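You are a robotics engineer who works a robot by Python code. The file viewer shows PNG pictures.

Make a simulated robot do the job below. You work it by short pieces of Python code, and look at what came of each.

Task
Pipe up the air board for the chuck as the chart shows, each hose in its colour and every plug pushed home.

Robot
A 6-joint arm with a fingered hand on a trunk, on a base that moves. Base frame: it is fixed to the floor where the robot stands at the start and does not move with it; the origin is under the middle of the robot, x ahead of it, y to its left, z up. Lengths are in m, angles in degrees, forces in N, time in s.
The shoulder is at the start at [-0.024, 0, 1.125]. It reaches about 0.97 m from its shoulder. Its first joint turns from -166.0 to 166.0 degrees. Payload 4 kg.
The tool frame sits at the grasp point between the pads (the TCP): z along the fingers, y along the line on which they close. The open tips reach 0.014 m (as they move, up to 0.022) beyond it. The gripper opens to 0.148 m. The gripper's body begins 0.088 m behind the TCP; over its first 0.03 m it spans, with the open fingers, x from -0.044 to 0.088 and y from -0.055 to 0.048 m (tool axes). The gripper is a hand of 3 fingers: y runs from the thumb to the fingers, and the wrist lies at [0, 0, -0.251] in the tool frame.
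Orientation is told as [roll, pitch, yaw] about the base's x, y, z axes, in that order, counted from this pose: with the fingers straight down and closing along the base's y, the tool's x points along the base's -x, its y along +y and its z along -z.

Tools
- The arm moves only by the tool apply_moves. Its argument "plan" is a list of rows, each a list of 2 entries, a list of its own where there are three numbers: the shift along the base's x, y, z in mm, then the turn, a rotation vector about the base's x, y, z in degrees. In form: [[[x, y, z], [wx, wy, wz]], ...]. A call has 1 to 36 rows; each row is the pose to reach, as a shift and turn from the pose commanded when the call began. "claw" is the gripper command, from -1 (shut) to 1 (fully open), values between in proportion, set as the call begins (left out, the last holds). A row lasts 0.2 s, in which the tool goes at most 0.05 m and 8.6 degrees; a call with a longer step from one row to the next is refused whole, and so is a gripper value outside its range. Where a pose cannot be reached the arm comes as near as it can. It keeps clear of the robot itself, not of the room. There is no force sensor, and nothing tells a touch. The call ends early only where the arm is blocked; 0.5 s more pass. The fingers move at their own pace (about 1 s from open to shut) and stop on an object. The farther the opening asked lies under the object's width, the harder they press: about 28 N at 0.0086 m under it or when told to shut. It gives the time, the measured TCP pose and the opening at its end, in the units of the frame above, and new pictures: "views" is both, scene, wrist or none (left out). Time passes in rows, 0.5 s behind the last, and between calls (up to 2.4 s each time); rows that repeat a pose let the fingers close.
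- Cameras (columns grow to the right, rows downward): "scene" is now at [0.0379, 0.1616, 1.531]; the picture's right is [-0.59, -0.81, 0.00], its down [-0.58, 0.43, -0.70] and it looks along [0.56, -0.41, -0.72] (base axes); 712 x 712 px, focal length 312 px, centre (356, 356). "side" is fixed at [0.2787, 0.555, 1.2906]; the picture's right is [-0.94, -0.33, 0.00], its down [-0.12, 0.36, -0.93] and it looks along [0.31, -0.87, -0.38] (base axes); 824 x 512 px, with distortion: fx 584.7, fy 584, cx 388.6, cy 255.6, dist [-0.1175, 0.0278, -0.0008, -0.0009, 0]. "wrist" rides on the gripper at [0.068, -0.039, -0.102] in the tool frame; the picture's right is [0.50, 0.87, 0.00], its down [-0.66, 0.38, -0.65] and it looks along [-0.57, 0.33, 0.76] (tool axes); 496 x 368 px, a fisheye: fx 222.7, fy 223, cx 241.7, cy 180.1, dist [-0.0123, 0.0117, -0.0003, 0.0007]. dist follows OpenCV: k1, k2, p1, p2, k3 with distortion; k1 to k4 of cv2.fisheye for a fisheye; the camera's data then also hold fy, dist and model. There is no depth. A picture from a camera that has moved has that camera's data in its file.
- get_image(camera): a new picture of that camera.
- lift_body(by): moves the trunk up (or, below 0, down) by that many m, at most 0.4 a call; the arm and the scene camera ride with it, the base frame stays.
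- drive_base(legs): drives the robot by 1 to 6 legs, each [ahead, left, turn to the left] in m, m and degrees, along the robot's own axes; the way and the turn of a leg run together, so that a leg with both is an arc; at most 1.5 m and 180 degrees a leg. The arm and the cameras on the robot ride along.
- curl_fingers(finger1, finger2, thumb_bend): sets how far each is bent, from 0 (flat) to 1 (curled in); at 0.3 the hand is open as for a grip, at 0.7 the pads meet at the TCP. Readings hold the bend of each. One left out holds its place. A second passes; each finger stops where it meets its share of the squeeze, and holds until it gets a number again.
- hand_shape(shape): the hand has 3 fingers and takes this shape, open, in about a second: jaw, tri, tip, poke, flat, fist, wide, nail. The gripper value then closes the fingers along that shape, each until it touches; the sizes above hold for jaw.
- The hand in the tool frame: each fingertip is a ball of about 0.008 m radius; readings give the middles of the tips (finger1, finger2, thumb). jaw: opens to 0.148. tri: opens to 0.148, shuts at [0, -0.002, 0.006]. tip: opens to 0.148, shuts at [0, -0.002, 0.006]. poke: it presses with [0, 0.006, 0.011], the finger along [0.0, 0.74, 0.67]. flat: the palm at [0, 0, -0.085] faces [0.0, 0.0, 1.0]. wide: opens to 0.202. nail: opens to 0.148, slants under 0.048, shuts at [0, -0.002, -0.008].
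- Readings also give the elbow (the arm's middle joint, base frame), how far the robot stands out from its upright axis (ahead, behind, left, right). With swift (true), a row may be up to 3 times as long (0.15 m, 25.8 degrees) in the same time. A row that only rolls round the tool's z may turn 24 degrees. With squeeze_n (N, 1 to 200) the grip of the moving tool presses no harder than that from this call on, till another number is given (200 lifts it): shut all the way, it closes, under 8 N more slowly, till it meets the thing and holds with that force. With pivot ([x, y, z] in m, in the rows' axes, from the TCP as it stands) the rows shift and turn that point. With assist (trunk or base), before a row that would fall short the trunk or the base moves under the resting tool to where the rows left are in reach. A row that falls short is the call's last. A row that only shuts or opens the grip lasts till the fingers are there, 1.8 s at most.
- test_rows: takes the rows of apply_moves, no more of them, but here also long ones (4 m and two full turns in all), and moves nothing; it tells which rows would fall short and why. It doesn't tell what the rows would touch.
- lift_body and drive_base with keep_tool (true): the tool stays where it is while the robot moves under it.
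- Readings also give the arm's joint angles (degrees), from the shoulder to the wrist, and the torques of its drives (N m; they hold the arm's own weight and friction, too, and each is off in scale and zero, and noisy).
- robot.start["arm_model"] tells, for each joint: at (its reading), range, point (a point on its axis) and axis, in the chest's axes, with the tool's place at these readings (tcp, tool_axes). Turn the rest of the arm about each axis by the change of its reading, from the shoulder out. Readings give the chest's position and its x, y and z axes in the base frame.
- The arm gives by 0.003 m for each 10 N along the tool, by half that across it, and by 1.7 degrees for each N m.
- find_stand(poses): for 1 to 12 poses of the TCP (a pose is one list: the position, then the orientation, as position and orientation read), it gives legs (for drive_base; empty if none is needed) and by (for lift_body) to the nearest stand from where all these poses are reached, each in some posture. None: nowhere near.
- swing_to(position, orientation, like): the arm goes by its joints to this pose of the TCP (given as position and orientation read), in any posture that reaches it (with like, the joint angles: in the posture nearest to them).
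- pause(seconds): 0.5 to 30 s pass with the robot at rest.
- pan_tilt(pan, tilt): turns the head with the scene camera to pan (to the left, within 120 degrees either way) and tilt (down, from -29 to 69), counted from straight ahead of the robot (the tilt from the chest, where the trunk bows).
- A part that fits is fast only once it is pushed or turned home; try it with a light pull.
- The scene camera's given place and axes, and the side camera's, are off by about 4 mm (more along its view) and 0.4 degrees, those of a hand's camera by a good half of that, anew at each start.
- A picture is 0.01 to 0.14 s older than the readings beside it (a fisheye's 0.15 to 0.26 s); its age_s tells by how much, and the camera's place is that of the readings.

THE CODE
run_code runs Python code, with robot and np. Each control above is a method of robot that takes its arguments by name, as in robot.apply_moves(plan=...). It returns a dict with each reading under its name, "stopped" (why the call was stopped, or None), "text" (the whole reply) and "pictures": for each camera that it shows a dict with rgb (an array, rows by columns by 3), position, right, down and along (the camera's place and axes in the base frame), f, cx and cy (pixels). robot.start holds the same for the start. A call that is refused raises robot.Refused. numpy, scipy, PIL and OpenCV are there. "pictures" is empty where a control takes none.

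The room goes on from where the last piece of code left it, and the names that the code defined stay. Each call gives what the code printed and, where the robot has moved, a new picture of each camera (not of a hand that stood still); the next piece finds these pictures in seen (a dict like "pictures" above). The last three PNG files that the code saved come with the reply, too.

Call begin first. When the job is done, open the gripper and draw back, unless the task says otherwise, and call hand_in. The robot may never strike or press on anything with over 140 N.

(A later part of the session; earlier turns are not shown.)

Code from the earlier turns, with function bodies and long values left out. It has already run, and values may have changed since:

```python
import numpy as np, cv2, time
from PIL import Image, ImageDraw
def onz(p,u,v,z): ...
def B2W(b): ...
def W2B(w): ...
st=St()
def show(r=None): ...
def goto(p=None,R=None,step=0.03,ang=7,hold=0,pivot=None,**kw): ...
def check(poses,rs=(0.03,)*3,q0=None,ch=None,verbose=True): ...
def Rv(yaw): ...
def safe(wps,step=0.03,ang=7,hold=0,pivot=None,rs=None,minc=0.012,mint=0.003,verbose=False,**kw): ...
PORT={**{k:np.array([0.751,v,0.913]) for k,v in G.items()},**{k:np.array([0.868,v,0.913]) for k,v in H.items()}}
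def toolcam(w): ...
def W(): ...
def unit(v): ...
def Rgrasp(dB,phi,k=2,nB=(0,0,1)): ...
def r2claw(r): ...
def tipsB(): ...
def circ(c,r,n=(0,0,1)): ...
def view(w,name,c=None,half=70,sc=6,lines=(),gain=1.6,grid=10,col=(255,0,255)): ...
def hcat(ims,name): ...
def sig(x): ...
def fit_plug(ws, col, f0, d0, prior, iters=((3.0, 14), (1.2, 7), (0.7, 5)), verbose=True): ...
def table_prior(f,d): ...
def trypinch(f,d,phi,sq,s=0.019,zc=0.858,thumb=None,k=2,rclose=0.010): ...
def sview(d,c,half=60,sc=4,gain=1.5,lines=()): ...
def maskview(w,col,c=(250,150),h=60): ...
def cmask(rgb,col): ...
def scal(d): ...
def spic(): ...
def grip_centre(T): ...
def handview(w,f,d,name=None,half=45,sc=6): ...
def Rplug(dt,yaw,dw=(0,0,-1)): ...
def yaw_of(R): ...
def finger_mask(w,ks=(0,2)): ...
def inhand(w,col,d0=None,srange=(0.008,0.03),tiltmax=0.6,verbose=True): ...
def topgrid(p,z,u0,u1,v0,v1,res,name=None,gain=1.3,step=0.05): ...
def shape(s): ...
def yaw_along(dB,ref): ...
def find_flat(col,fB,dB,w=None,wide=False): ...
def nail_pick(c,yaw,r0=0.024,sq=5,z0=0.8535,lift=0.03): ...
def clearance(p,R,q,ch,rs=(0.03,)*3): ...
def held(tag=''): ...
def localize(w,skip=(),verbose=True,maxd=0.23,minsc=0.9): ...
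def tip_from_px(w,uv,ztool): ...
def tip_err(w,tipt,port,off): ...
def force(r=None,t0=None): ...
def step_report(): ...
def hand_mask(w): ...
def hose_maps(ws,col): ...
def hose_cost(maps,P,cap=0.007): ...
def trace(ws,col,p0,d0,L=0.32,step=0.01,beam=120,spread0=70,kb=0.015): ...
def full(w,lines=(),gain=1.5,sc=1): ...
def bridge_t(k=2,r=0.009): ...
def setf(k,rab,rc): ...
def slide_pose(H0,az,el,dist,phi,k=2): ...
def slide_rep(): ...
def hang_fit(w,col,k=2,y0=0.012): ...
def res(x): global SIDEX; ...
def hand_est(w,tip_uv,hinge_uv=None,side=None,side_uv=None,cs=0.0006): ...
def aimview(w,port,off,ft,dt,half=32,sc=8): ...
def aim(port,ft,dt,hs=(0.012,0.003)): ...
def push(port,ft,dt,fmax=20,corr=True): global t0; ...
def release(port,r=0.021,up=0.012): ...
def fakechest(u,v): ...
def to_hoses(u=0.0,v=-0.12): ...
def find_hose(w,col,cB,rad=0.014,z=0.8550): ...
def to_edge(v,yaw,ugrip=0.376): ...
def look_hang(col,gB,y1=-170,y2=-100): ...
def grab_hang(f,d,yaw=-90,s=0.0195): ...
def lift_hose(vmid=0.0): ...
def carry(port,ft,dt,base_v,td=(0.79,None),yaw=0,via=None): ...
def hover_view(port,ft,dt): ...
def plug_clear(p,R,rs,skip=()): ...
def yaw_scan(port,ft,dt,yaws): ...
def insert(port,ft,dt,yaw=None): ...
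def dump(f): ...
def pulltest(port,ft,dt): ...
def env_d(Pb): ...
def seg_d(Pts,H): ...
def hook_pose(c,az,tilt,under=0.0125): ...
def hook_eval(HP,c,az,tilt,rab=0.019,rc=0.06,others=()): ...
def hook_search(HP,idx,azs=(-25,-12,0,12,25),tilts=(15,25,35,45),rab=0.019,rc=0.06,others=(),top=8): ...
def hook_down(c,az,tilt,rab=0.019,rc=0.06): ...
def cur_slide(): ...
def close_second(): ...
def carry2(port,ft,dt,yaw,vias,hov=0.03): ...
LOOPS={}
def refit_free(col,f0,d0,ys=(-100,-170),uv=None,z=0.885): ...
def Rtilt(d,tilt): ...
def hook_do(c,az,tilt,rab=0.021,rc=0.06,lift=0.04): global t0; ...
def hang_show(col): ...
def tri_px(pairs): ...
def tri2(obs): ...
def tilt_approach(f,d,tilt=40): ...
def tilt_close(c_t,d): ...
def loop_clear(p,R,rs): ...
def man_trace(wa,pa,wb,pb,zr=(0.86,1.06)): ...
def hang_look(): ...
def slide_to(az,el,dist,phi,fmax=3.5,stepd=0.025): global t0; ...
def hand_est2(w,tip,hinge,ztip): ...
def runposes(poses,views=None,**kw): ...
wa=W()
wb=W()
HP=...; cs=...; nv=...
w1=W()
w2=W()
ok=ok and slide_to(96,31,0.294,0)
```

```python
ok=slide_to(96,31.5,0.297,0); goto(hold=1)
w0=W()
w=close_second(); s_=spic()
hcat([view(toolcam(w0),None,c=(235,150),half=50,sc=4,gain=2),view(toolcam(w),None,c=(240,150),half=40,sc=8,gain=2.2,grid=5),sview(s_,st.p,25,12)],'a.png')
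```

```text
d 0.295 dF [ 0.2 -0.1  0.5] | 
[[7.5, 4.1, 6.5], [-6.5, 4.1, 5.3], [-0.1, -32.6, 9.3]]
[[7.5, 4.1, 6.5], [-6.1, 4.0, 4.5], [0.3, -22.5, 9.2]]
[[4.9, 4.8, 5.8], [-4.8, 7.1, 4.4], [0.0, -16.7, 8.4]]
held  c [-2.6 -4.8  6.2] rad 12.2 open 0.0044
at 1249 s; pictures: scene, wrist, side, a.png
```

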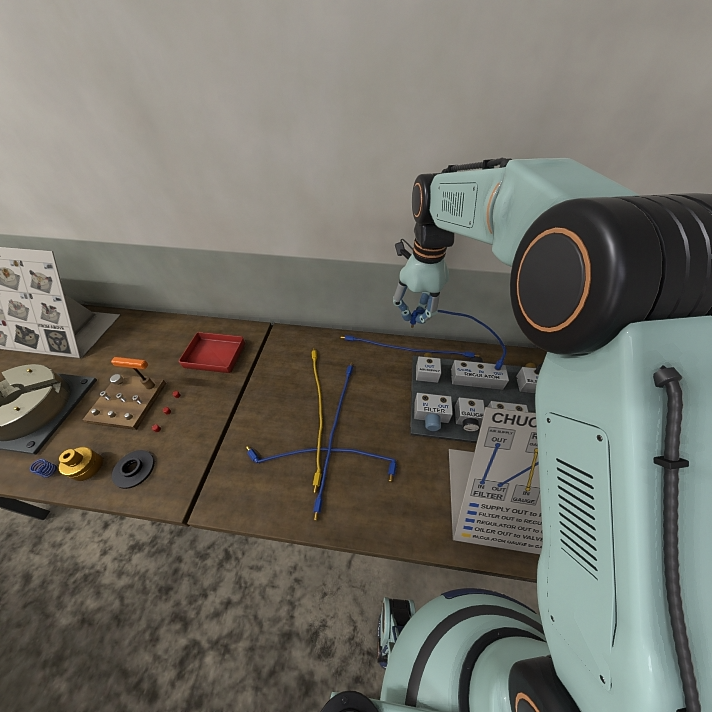

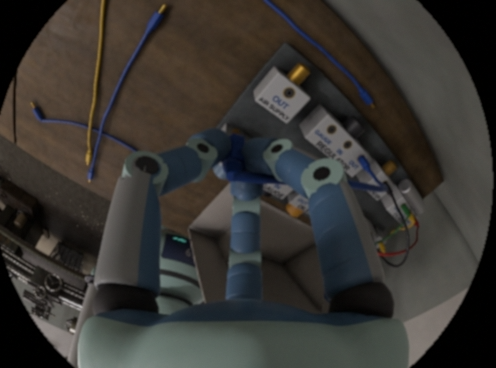

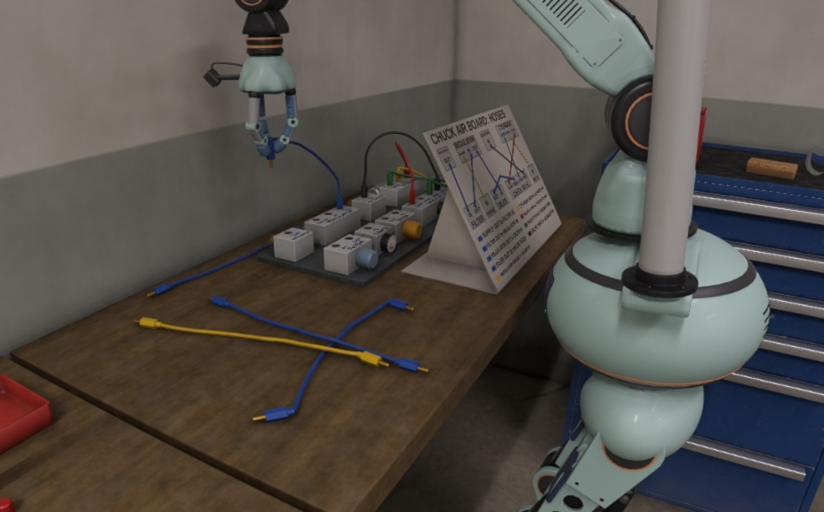

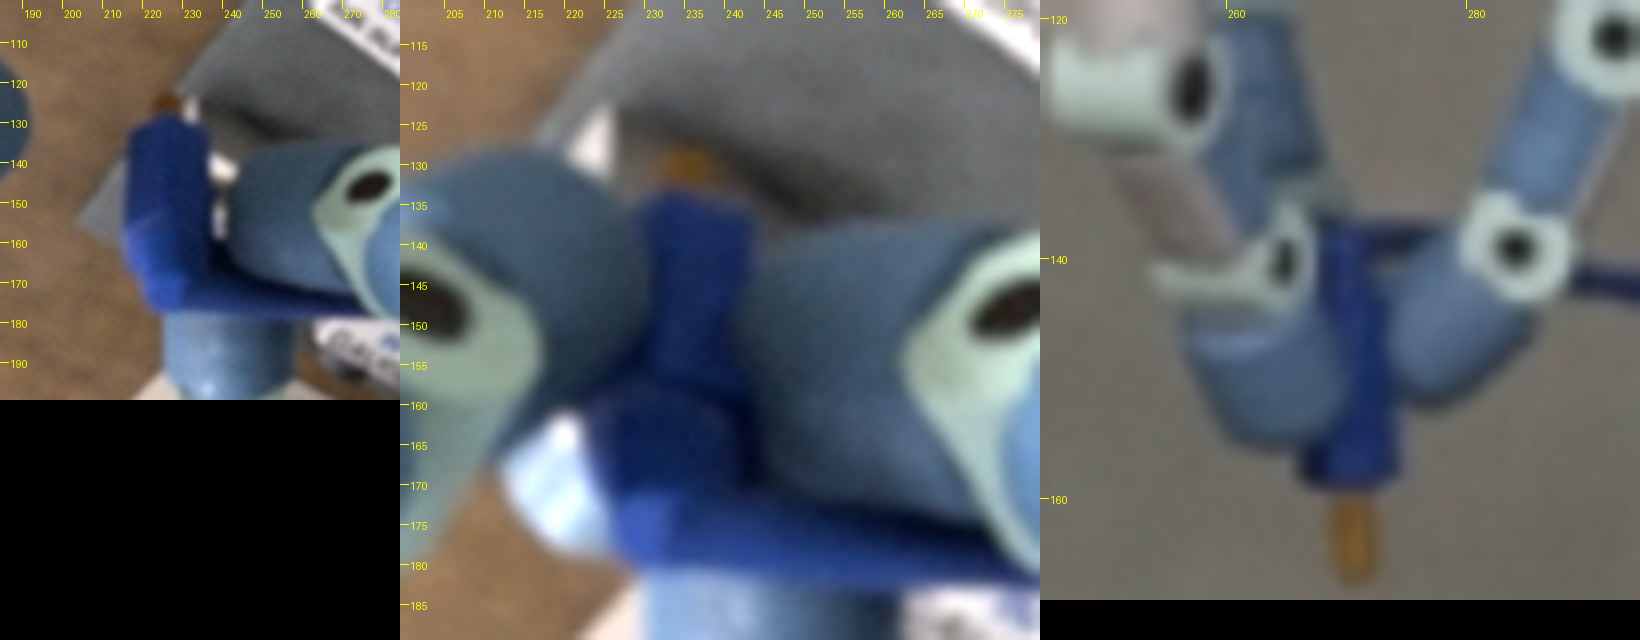

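```python
X,er=tri2([(w,(235,130.7)),(s_,(270.8,166.5))]); Xt=w['tR'].T@(X-w['tp']); print(er,(Xt*1000).round(1))
hand_est(w,(235,130.7),(231.5,175.5))
ft,dt=hand_est2(w,(235,130.7),(231.5,175.5),Xt[2]+0.0008)
tipt=ft+dt*0.014; P=PORT['oil_in']
for y in (-105,-90,-75,-60):
    R_=Rplug(dt,y); print(y,loop_clear(B2W(P-[0,0,0.014])-R_@tipt,R_,[0.012]*3))
carry2('oil_in',ft,dt,-80,[(0.86,-0.32,1.17,-150),(0.84,-0.42,1.19,-100),(0.78,-0.45,1.13),(0.757,-0.448,1.03)])
w=hover_view('oil_in',ft,dt)
```

```text
[[0.2, 1.1], [-0.4, 0.3]] [-0.6 -5.2 37.4]
tip [ 0.1 -5.6 38.2] d [0.016 0.006 1.   ] tilt 1.0 s 18.0 res 1.5
tip [-0.2 -5.6 38.2] d [0.012 0.011 1.   ]
-105 {'green': 172, 'yellow1': 209, 'red': 32, 'black': 81}
-90 {'green': 171, 'yellow1': 210, 'red': 41, 'black': 79}
-75 {'green': 174, 'yellow1': 214, 'red': 52, 'black': 79}
-60 {'green': 180, 'yellow1': 221, 'red': 57, 'black': 82}
max dist 0.27978172532104334
held  c [-2.8 -4.9  6.6] rad 12.2 open 0.0043
loc ['gauge', 'oil_out', 'oil_in'] [[0.6, 0.0], [0.5, -0.0], [0.5, 0.0]] -> [0.54 0.  ]
at 1257 s; pictures: scene, wrist, side, a.png
```

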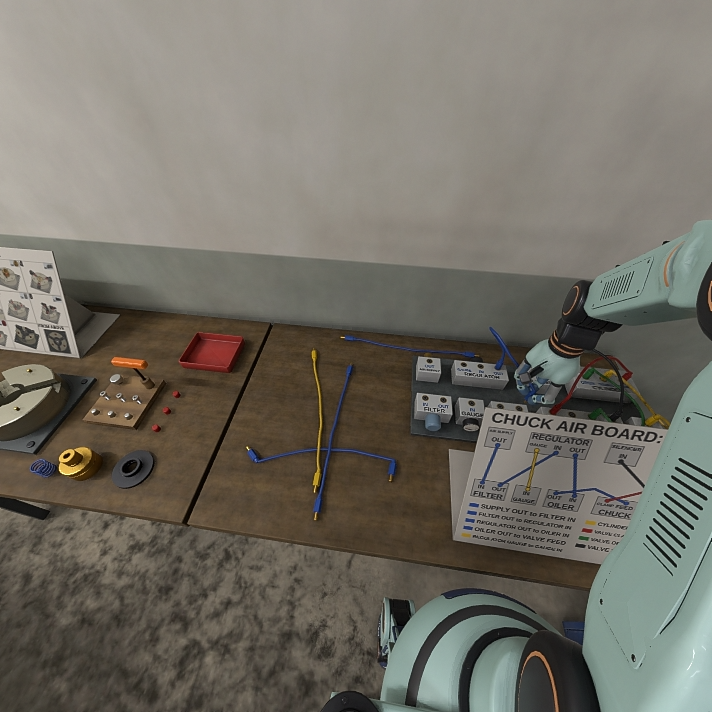

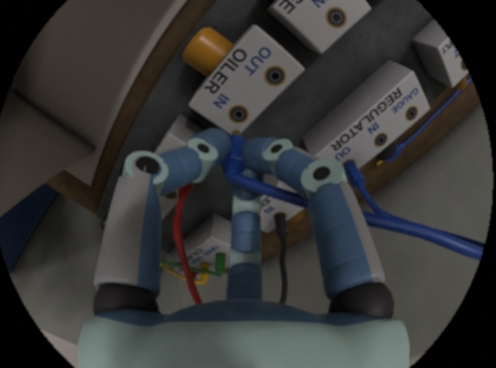

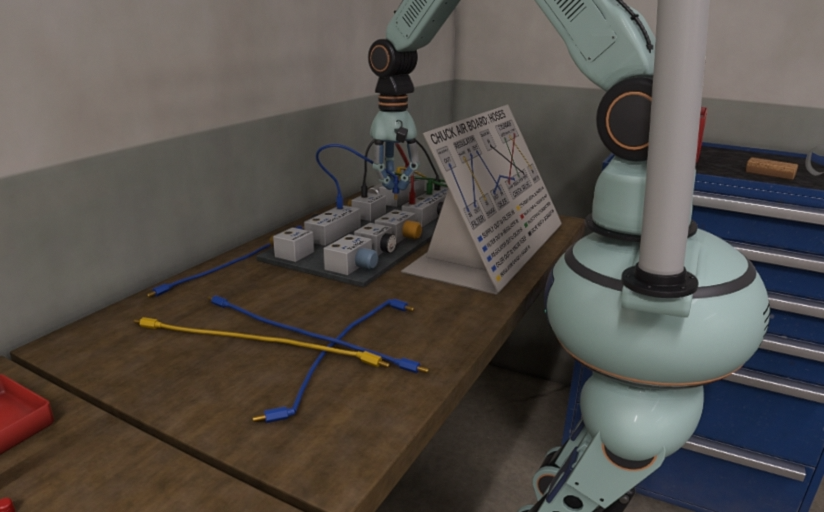

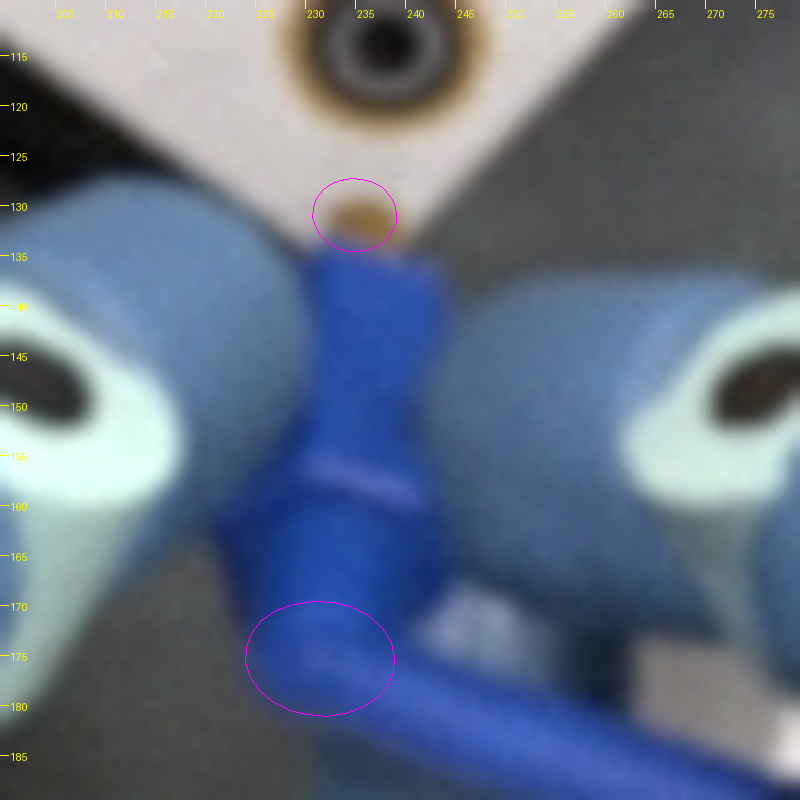

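```python
ft,dt=hand_est2(w,(235.8,132.2),(231,175.2),0.0382)
print(insert('oil_in',ft,dt,-80)); show()
```

```text
tip [-1.  -4.5 38.2] d [-0.005  0.04   0.999]
held  c [-2.8 -4.9  6.6] rad 12.2 open 0.0043
loc ['gauge', 'oil_out', 'oil_in'] [[0.4, 0.2], [0.3, -0.1], [0.4, -0.3]] -> [ 0.36 -0.08]
err [-1.4 -0.7 29.6]
loc ['gauge', 'oil_out', 'oil_in', 'reg_in'] [[-0.1, 1.1], [-0.2, 1.0], [-0.0, 0.9], [0.3, 1.3]] -> [-0.08  1.04]
err [ 0.6 -0.5 12.5]
loc ['gauge', 'oil_out', 'reg_g', 'reg_in'] [[-0.1, -0.1], [-0.2, -0.3], [0.1, 0.5], [0.2, 0.1]] -> [-0.12 -0.15]
err [0.6 0.6 3.3]
push depth:F 1.5:0(-0,0) 1.8:0(0,-0) 3.1:2(-0,-1) 4.1:6(-1,-0) 6.5:3(-1,-1) 7.9:5(-1,-0) 8.5:6(-2,-0) 9.3:9(-1,-0) 11.7:12(-2,-0) 14.0:10(-2,-0) 14.9:13(-1,1) 15.1:18(-1,2) 15.8:23(-3,3)
held  c [-2.3 -5.3  5.5] rad 11.9 open 0.0049
pull depth:F 15.7:7 15.4:2 15.3:-2 13.4:-4 13.0:-8 15.6:15 15.1:5 HOLDS
True
t 1274.8 B [ 0.7579 -0.4454  0.9397] ori [-2.1, 0.6, -90.1] open 0.0259 bend [0.63, 0.63, 0.62] q [13.4, 35.5, 0.0, 101.1, 1.0, 41.7, -23.9] stop None
at 1275 s; pictures: scene, wrist, side, a.png
```

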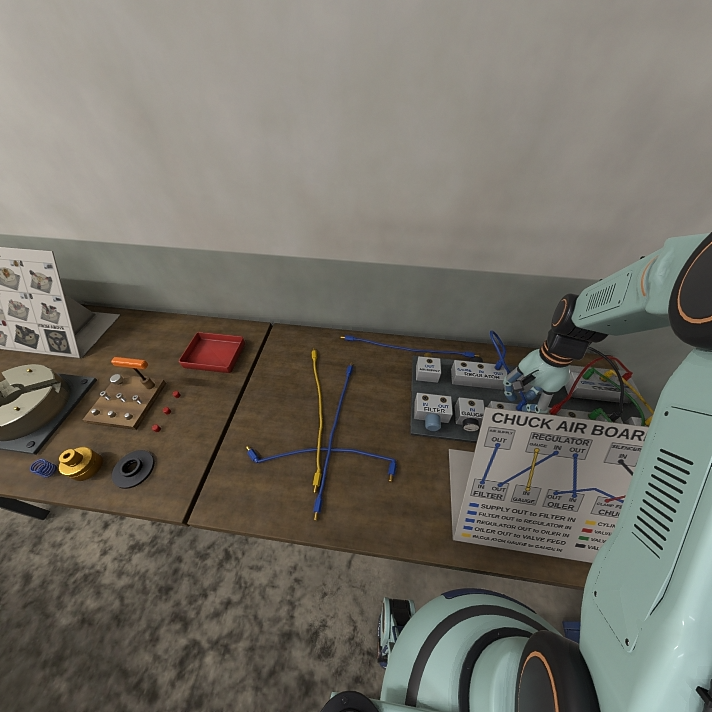

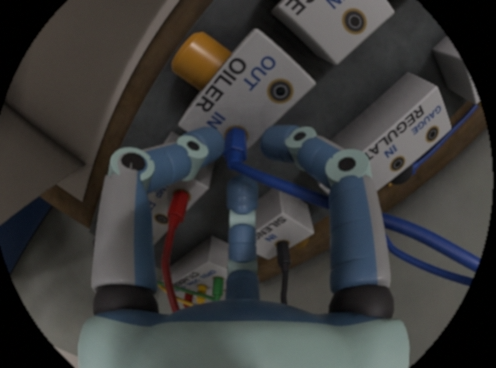

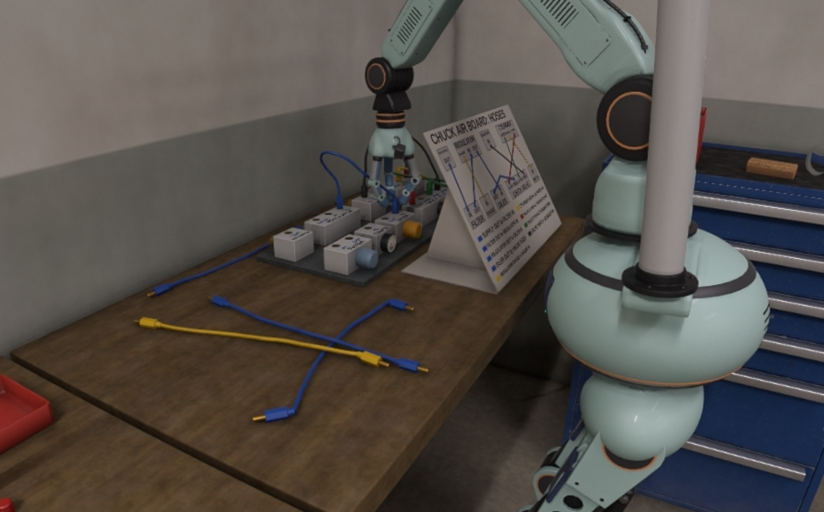

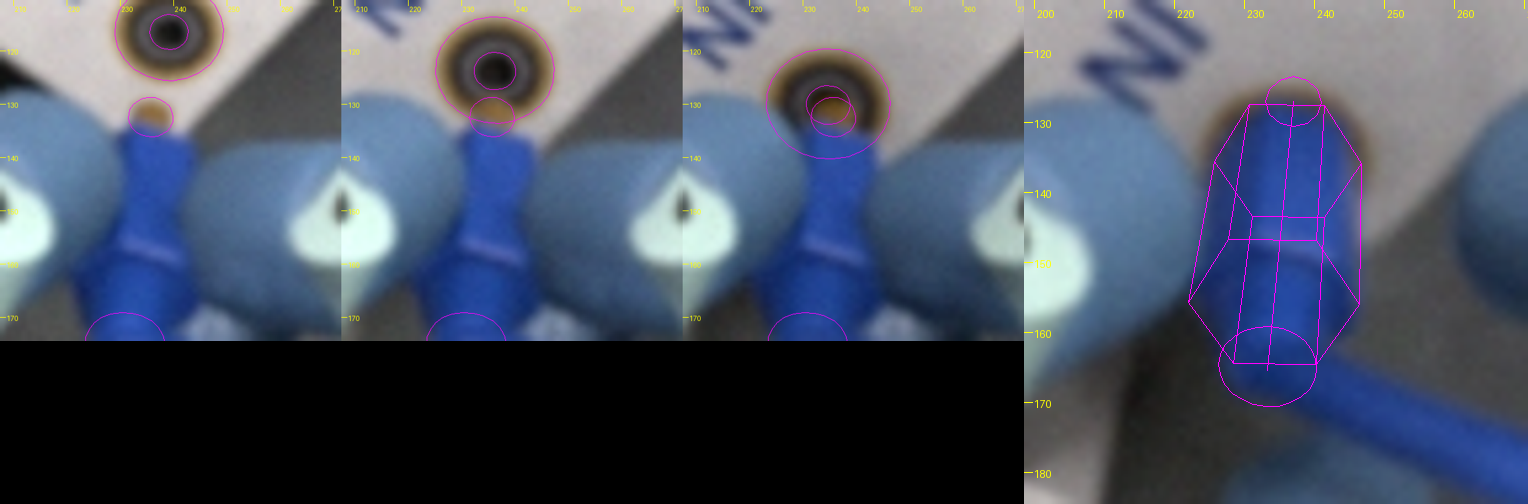

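```python
goto(st.cp+[0,0,0.04],step=0.012,hold=1)
goto(claw=r2claw(0.03),hold=2)
goto(st.cp+[0,0,0.12],step=0.015,hold=1)
goto(claw=0.6,hold=2)
safe([(B2W([0.86,-0.38,1.13]),Rv(-60))],step=0.03,ang=8,hold=2); wa=W()
safe([(B2W([0.82,-0.38,1.13]),Rv(-170))],step=0.03,ang=8,hold=2); wb=W()
B1,cs,nv=trace([wa,wb],'blue',B2W(PORT['oil_in']+[0.002,0.002,0.038]),B2W(unit(np.array([0.6,0.5,0.6]))),L=0.31,spread0=30,kb=0.015)
print(W2B(B1).round(3)[::3].tolist(),np.round(cs,1)[::3])
hcat([full(wa,[B1],sc=2,gain=2),full(wb,[B1],sc=2,gain=2)],'a.png')
```

```text
[[0.755, -0.445, 0.944], [0.757, -0.443, 0.973], [0.76, -0.434, 1.002], [0.771, -0.423, 1.027], [0.79, -0.411, 1.047], [0.81, -0.398, 1.065], [0.824, -0.384, 1.087], [0.833, -0.373, 1.114], [0.844, -0.365, 1.14], [0.854, -0.355, 1.166], [0.864, -0.345, 1.193]] [ 5.1  1.6  0.6  1.6  3.   1.1  3.3 10.3 50.6 52.6 10.7]
at 1286 s; pictures: scene, wrist, side, a.png
```

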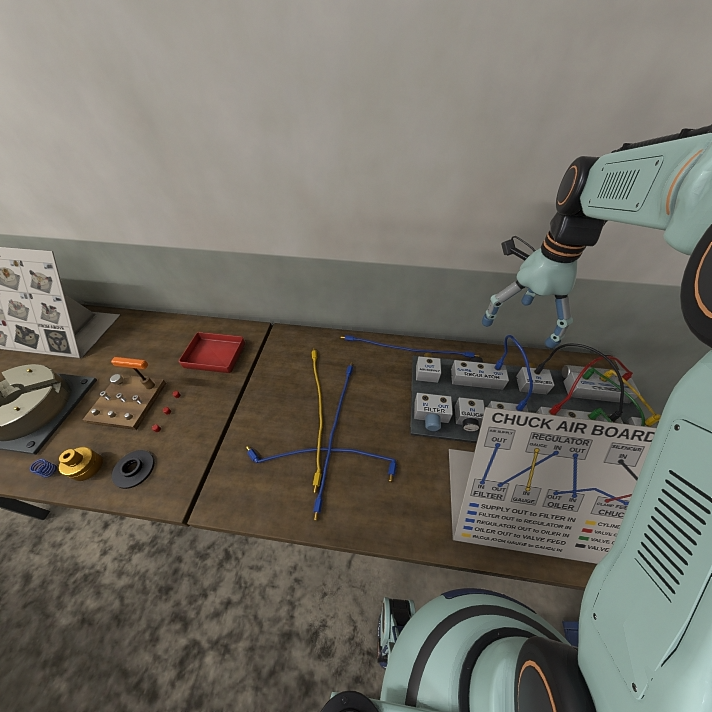

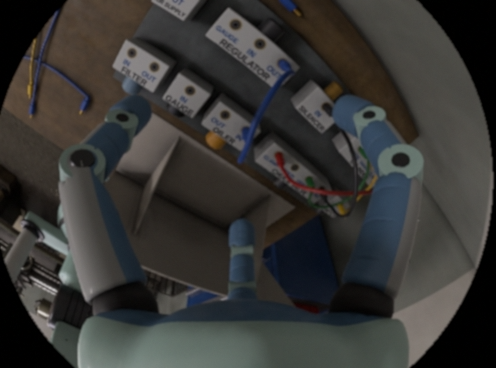

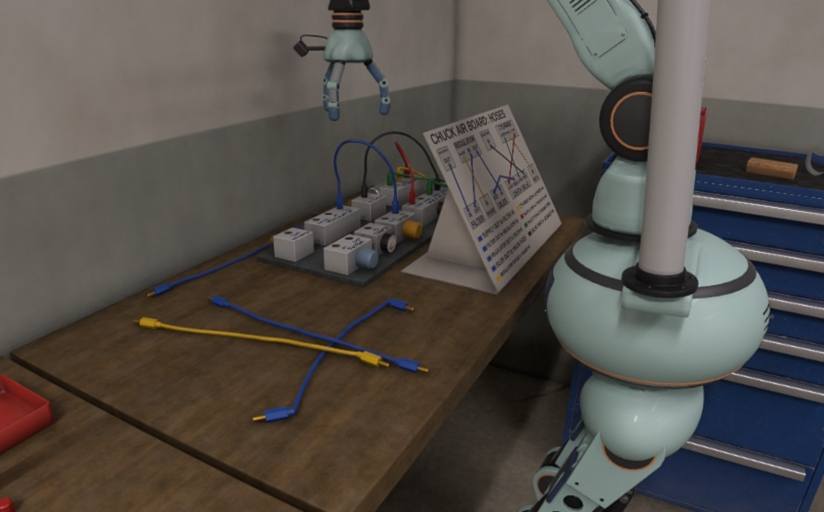

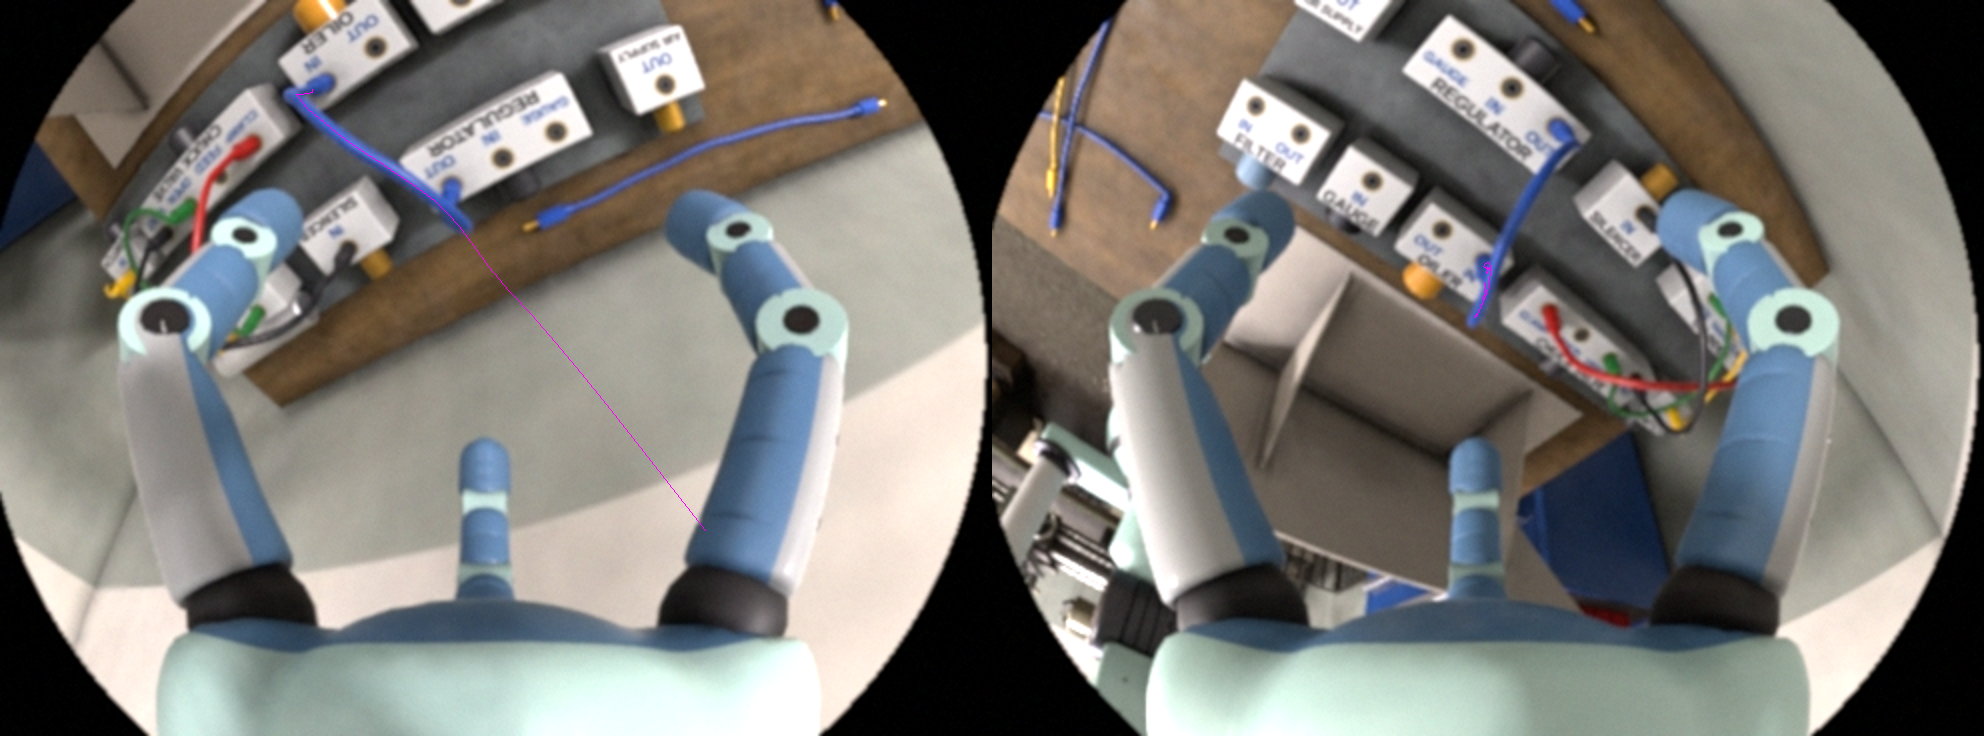

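```python
LOOPS['blue1']=B2W(np.array([[0.753,-0.447,0.942],[0.755,-0.443,0.975],[0.762,-0.435,1.01],[0.785,-0.425,1.045],[0.82,-0.418,1.06],[0.855,-0.41,1.045],[0.872,-0.41,1.0],[0.873,-0.414,0.942]]))
sp=to_hoses()
safe([(B2W([0.50,0.0,1.10]),Rv(-60)),(B2W([0.57,0.02,0.93]),Rv(-180)),(B2W([0.57,0.02,0.90]),Rv(-180))],ang=8,hold=1,rs=[0.05]*3)
shape('nail'); goto(claw=0.2,hold=3)
w=W()
out=find_flat('yellow',(0.527,0.010),(-1,-0.1),w); f,d=out[0],out[1]
hc,hd=find_hose(w,'yellow',W2B(f-d*0.052))
bc,bd=find_hose(w,'blue',[0.575,-0.004,0.855])
print(yaw_along(W2B(hd),-190))
hcat([st.pv,full(w,[circ(hc,0.004),circ(bc,0.004)])],'a.png')
```

```text
base (array([-0.001 , -0.1205]), 0.5) None chest [-0.043  -0.1202  1.1697] [0.474, 0.26, 0.334, 0.26]
flat plug [0.5238 0.0067 0.8567] [-1.      0.0024 -0.0005] e 0.22
hose [0.5745 0.0108 0.855 ] [-0.9723 -0.2336  0.    ] width 7.7
hose [ 0.5744 -0.0088  0.855 ] [-0.9988  0.0485  0.    ] width 6.8
-166.48947122490463
at 1306 s; pictures: scene, wrist, side, a.png
```

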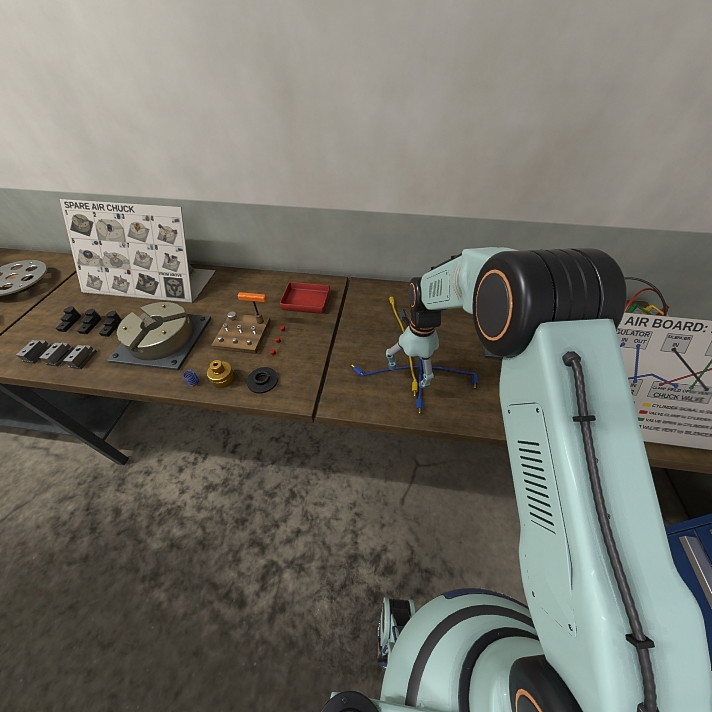

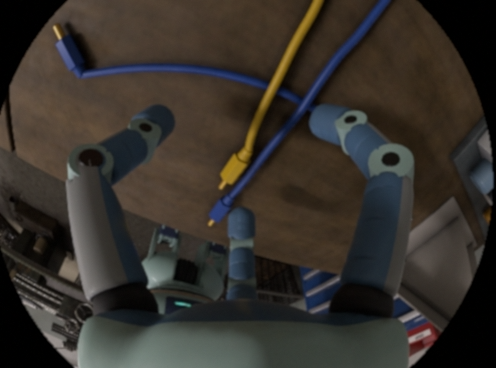

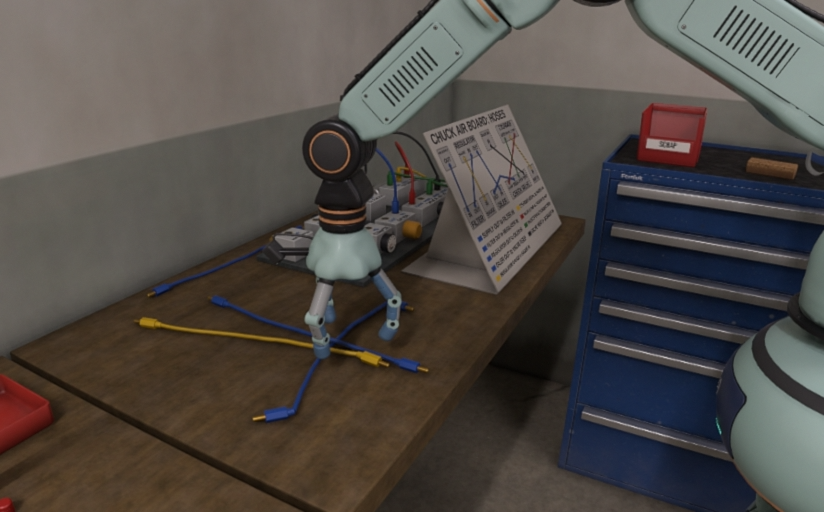

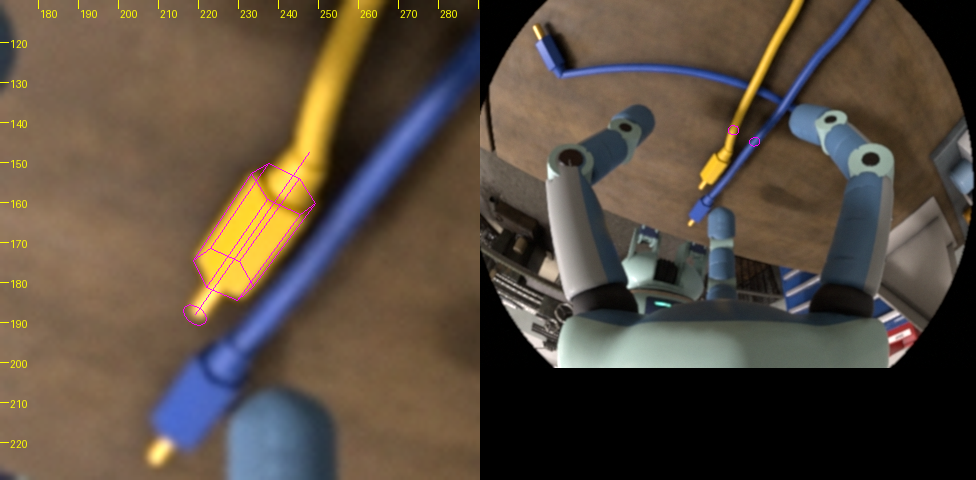

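```python
out=find_flat('blue',(0.468,-0.005),(-1,0.0),w); fB=W2B(out[0])
shape('jaw'); goto(claw=r2claw(0.065),hold=4)
th=np.array(st.r['fingertips'])[2]; print(th)
R=Rgrasp([0,1,0],-12,2)
def thumb_at(uvz): return B2W(uvz)-R@th
u_=fB[0]+0.016
safe([(thumb_at([u_,fB[1]+0.022,0.90]),R)],hold=1)
t0=np.array(st.r['joint torques'])
safe([(thumb_at([u_,fB[1]+0.022,0.8605]),R)],step=0.006,hold=1,mint=0.0005); print(force(t0=t0),tipsB())
safe([(thumb_at([u_,fB[1]-0.05,0.8605]),R)],step=0.008,hold=1,mint=0.0005); print(force(t0=t0),tipsB())
safe([(thumb_at([u_,fB[1]-0.045,0.8605])+[0,0,0.04],R)],step=0.01,hold=1,mint=0.0005)
safe([(B2W([0.52,-0.045,0.90]),Rv(-180))],ang=8,hold=1)
shape('nail'); goto(claw=0.2,hold=3)
w=W(); hcat([full(w,sc=2)],'a.png')
```

```text
flat plug [ 0.471  -0.0068  0.8564] [-1.      0.0019 -0.001 ] e 0.13
[-0.0006 -0.0635  0.0061]
[-0.6086  0.7938  1.723 ] [[ 0.5428 -0.0783  0.8809]
 [ 0.4317 -0.078   0.8807]
 [ 0.4878  0.0163  0.8619]]
[-0.3639  0.9721  1.8689] [[ 0.5422 -0.1503  0.8809]
 [ 0.4311 -0.1498  0.8807]
 [ 0.4873 -0.0556  0.8619]]
at 1321 s; pictures: scene, wrist, side, a.png
```

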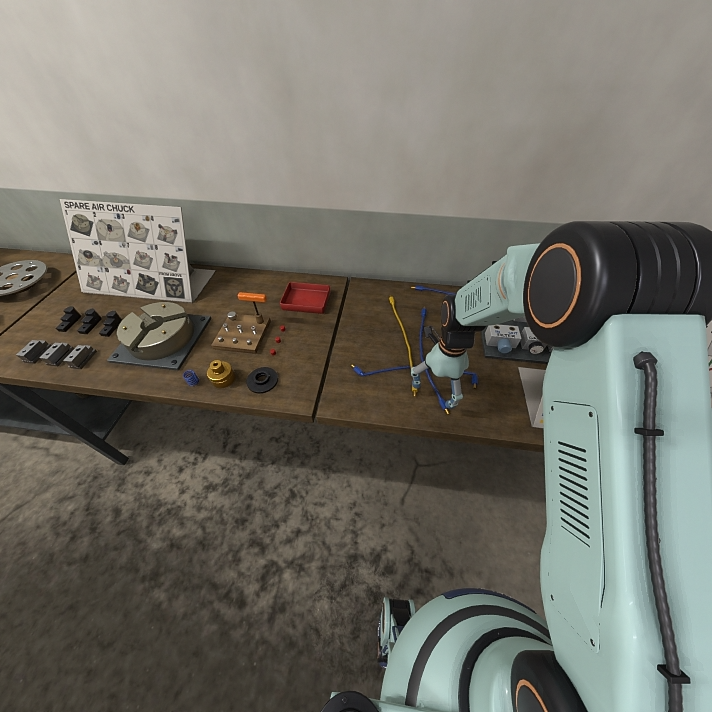

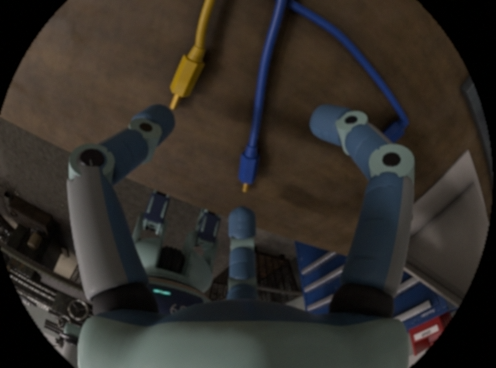

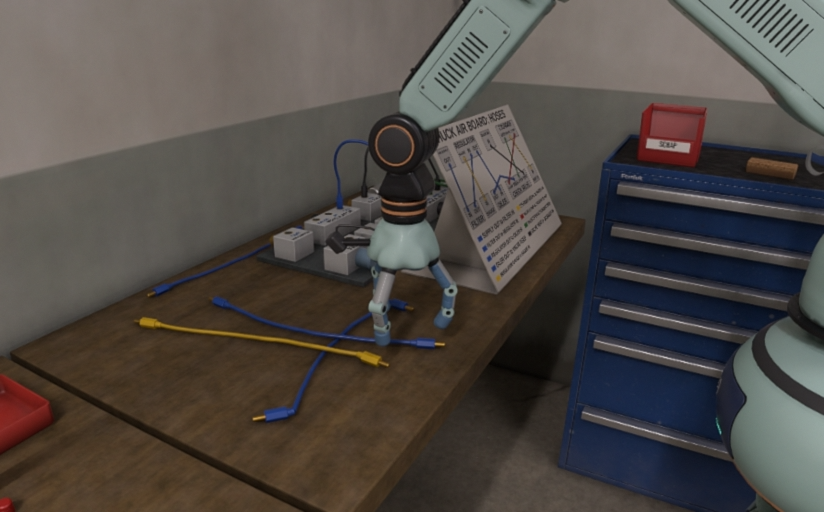

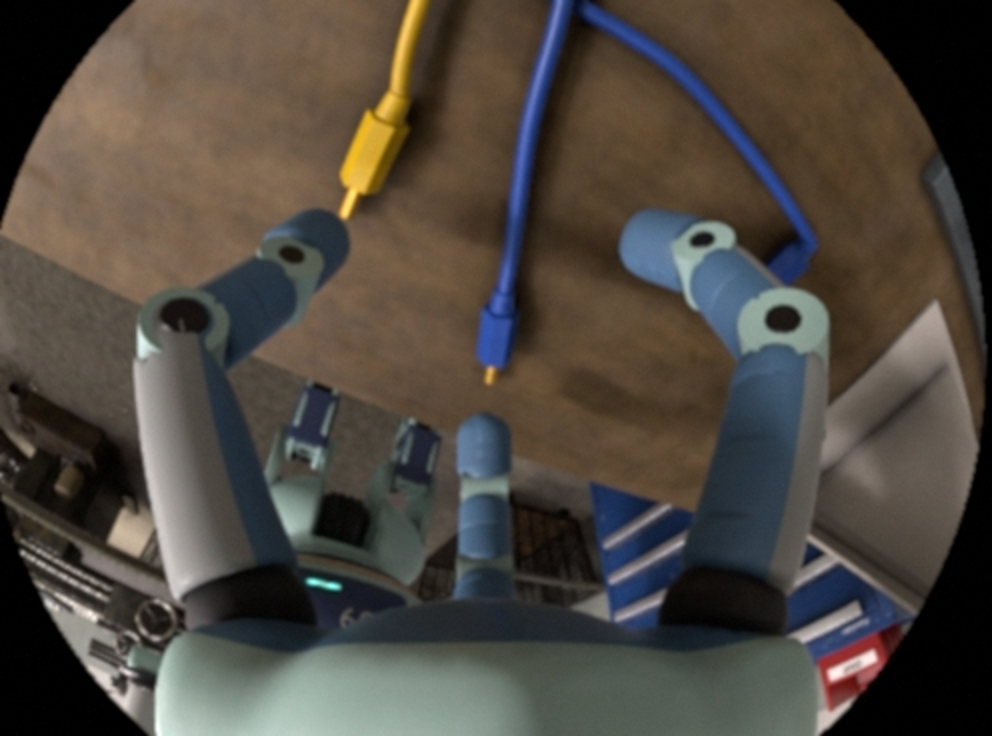

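```python
fg=W2B(onz(w,246,183,0.857)); hg=W2B(onz(w,251,147,0.857)); print(fg,hg)
out=find_flat('blue',fg[:2],unit(fg-hg)[:2],w); f,d=out[0],out[1]
hc,hd=find_hose(w,'blue',W2B(f-d*0.052)); yw=yaw_along(W2B(hd),-170); print(yw)
hcat([st.pv,full(w,[circ(hc,0.004)])],'b.png')
nail_pick(hc,yw,r0=0.022,z0=0.8535,lift=0.05); s1=spic()
to_edge(-0.06,-178)
shape('jaw')
safe([(B2W([0.36,-0.06,0.885]),Rv(-100))],hold=3,rs=[0.082]*3); wA=W()
safe([(B2W([0.36,-0.06,0.885]),Rv(-170))],hold=3,rs=[0.082]*3); wB=W()
hcat([view(wA,None,c=(225,115),half=50,sc=6,gain=1.5),view(wB,None,c=(230,125),half=50,sc=6,gain=1.5)],'a.png')
```

```text
[ 0.4749 -0.0758  0.857 ] [ 0.5091 -0.0601  0.857 ]
flat plug [ 0.4792 -0.0734  0.8565] [-0.9216 -0.3881 -0.0009] e 0.11
hose [ 0.5272 -0.0532  0.855 ] [-0.9097 -0.4153  0.    ] width 6.0
-155.46235760197223
down dz -0.9 [0.8611 0.8601 0.8615] [ 0.03  0.72  0.22 -0.04 -0.03 -0.09  0.  ]
shut [[0.008, 0.0069, -0.0071], [-0.0072, 0.0039, -0.0074], [0.0001, -0.0112, -0.0062]] 0.0001
lift [[0.008, 0.0069, -0.0071], [-0.0072, 0.0039, -0.0074], [0.0001, -0.0112, -0.0062]] 0.0001
at edge opening 0.0001
at 1342 s; pictures: scene, wrist, side, b.png, a.png
```

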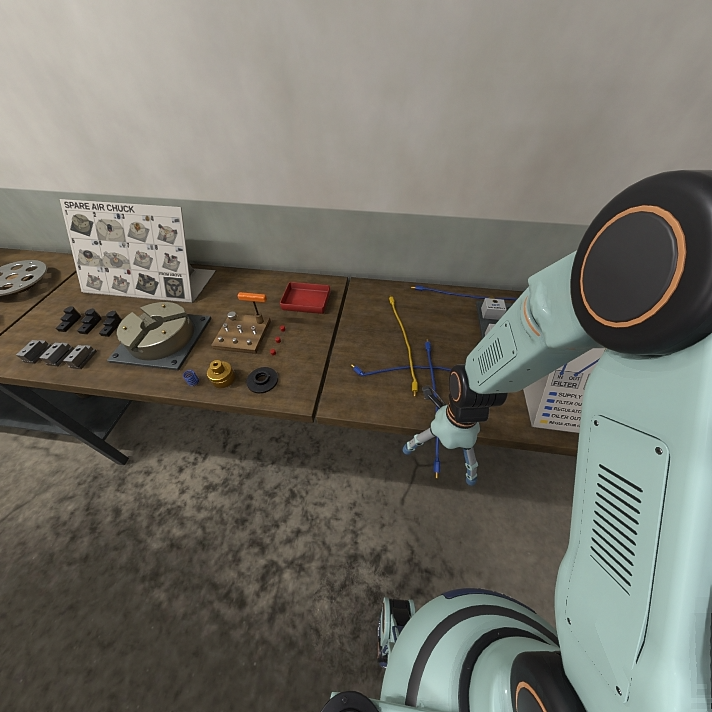

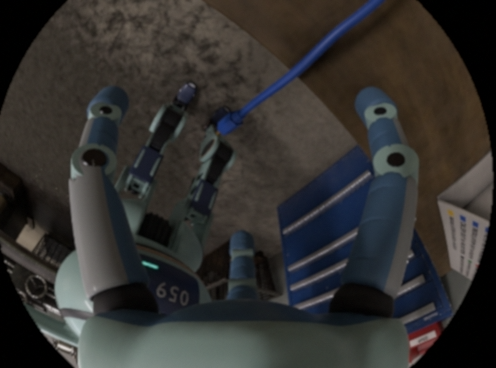

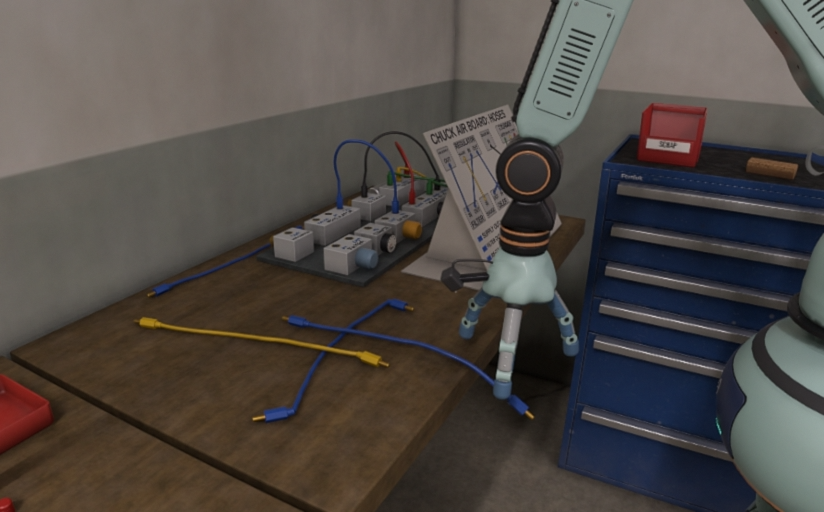

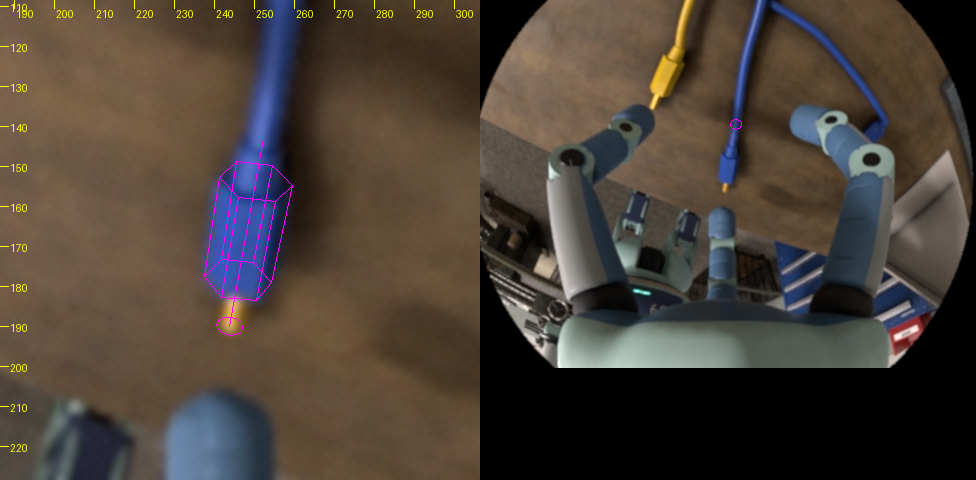

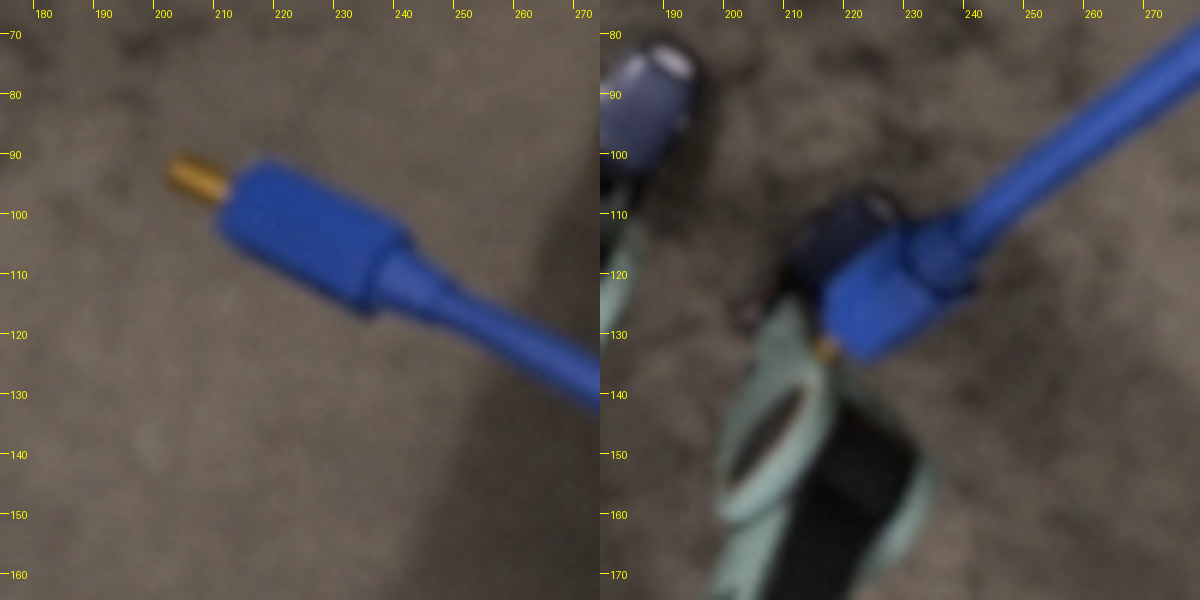

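```python
T,e1=tri2([(wA,(204.5,92.7)),(wB,(217,132.3))]); Hn,e2=tri2([(wA,(248,114.5)),(wB,(241,114))])
print(W2B(T),e1,W2B(Hn),e2,np.linalg.norm(T-Hn))
d=unit(T-Hn); f=T-d*0.0125; print(W2B(f),W2B(d))
w0,c_t=tilt_approach(f,d,36)
```

```text
[ 0.3239 -0.0575  0.7953] [[0.3, -0.5], [0.3, 0.4]] [ 0.3635 -0.0549  0.8223] [[-0.0, 0.0], [-0.0, -0.0]] 0.0479469594639767
[ 0.3342 -0.0568  0.8023] [-0.8247 -0.0553 -0.5629]
{'chart': np.float64(0.1776), 'table': np.float64(-0.0014), 'blocks': np.float64(0.209), 'wall': np.float64(0.5232), 'mast': np.float64(0.1152), 'dome': np.float64(0.2153), 'ik': np.float64(0.0), 'dq': np.float64(0.737), 'marg': np.float64(48.1781), 'qend': array([-7.7729, 56.5233,  0.    , 95.4215,  2.3593, 60.0171,  2.559 ])}
Traceback (most recent call last):
  File "code169", line 4, in <module>
    w0,c_t=tilt_approach(f,d,36)
           ~~~~~~~~~~~~~^^^^^^^^
  File "code127", line 14, in tilt_approach
    safe([(p+B2W([-0.004,0,0.02]),R),(p,R)],step=0.006,hold=2,rs=[0.023]*3,mint=0.002)
    ~~~~^^^^^^^^^^^^^^^^^^^^^^^^^^^^^^^^^^^^^^^^^^^^^^^^^^^^^^^^^^^^^^^^^^^^^^^^^^^^^^
Exception: unsafe
at 1345 s; pictures: scene, wrist, side
```

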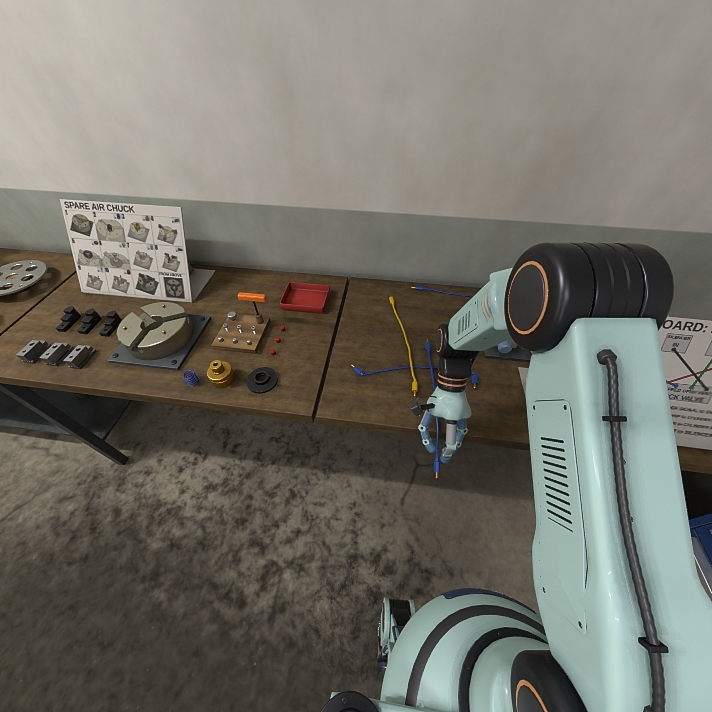

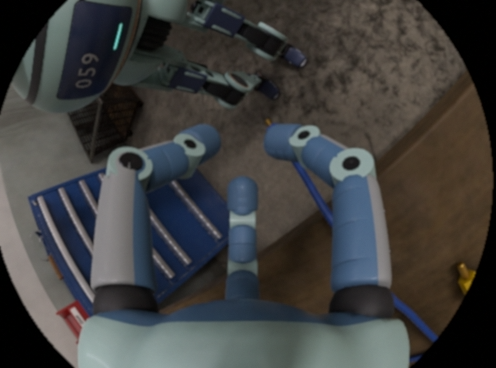

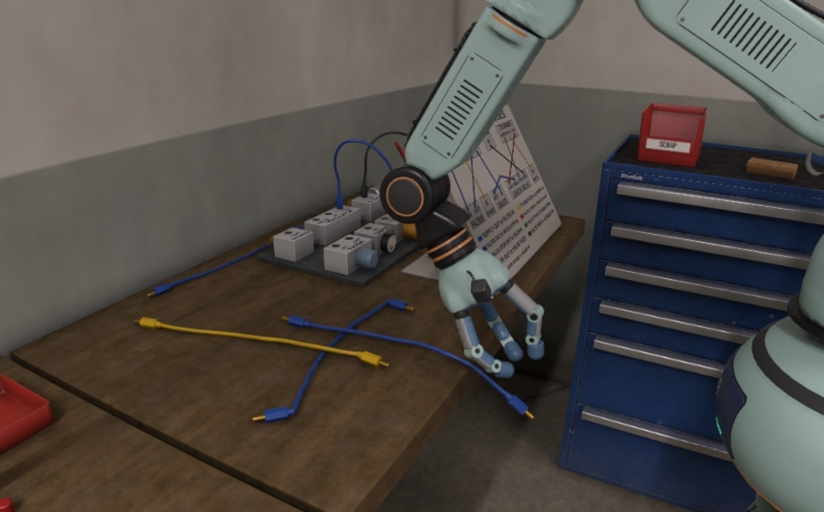

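```python
for tl_ in (33,32,31,30,28):
    R=Rtilt(d,tl_); p=f-d*0.0195-R@np.array([0,-0.002,0.005])
    m=check([(p,R)],[0.023]*3,verbose=False); print(tl_,round(m['table'],4))
    if m['table']>0.003: break
w0,c_t=tilt_approach(f,d,tl_)
```

```text
33 0.002
32 0.0032
centre in tool [-1.  -0.9  6.9]
at 1349 s; pictures: scene, wrist, side, a.png
```

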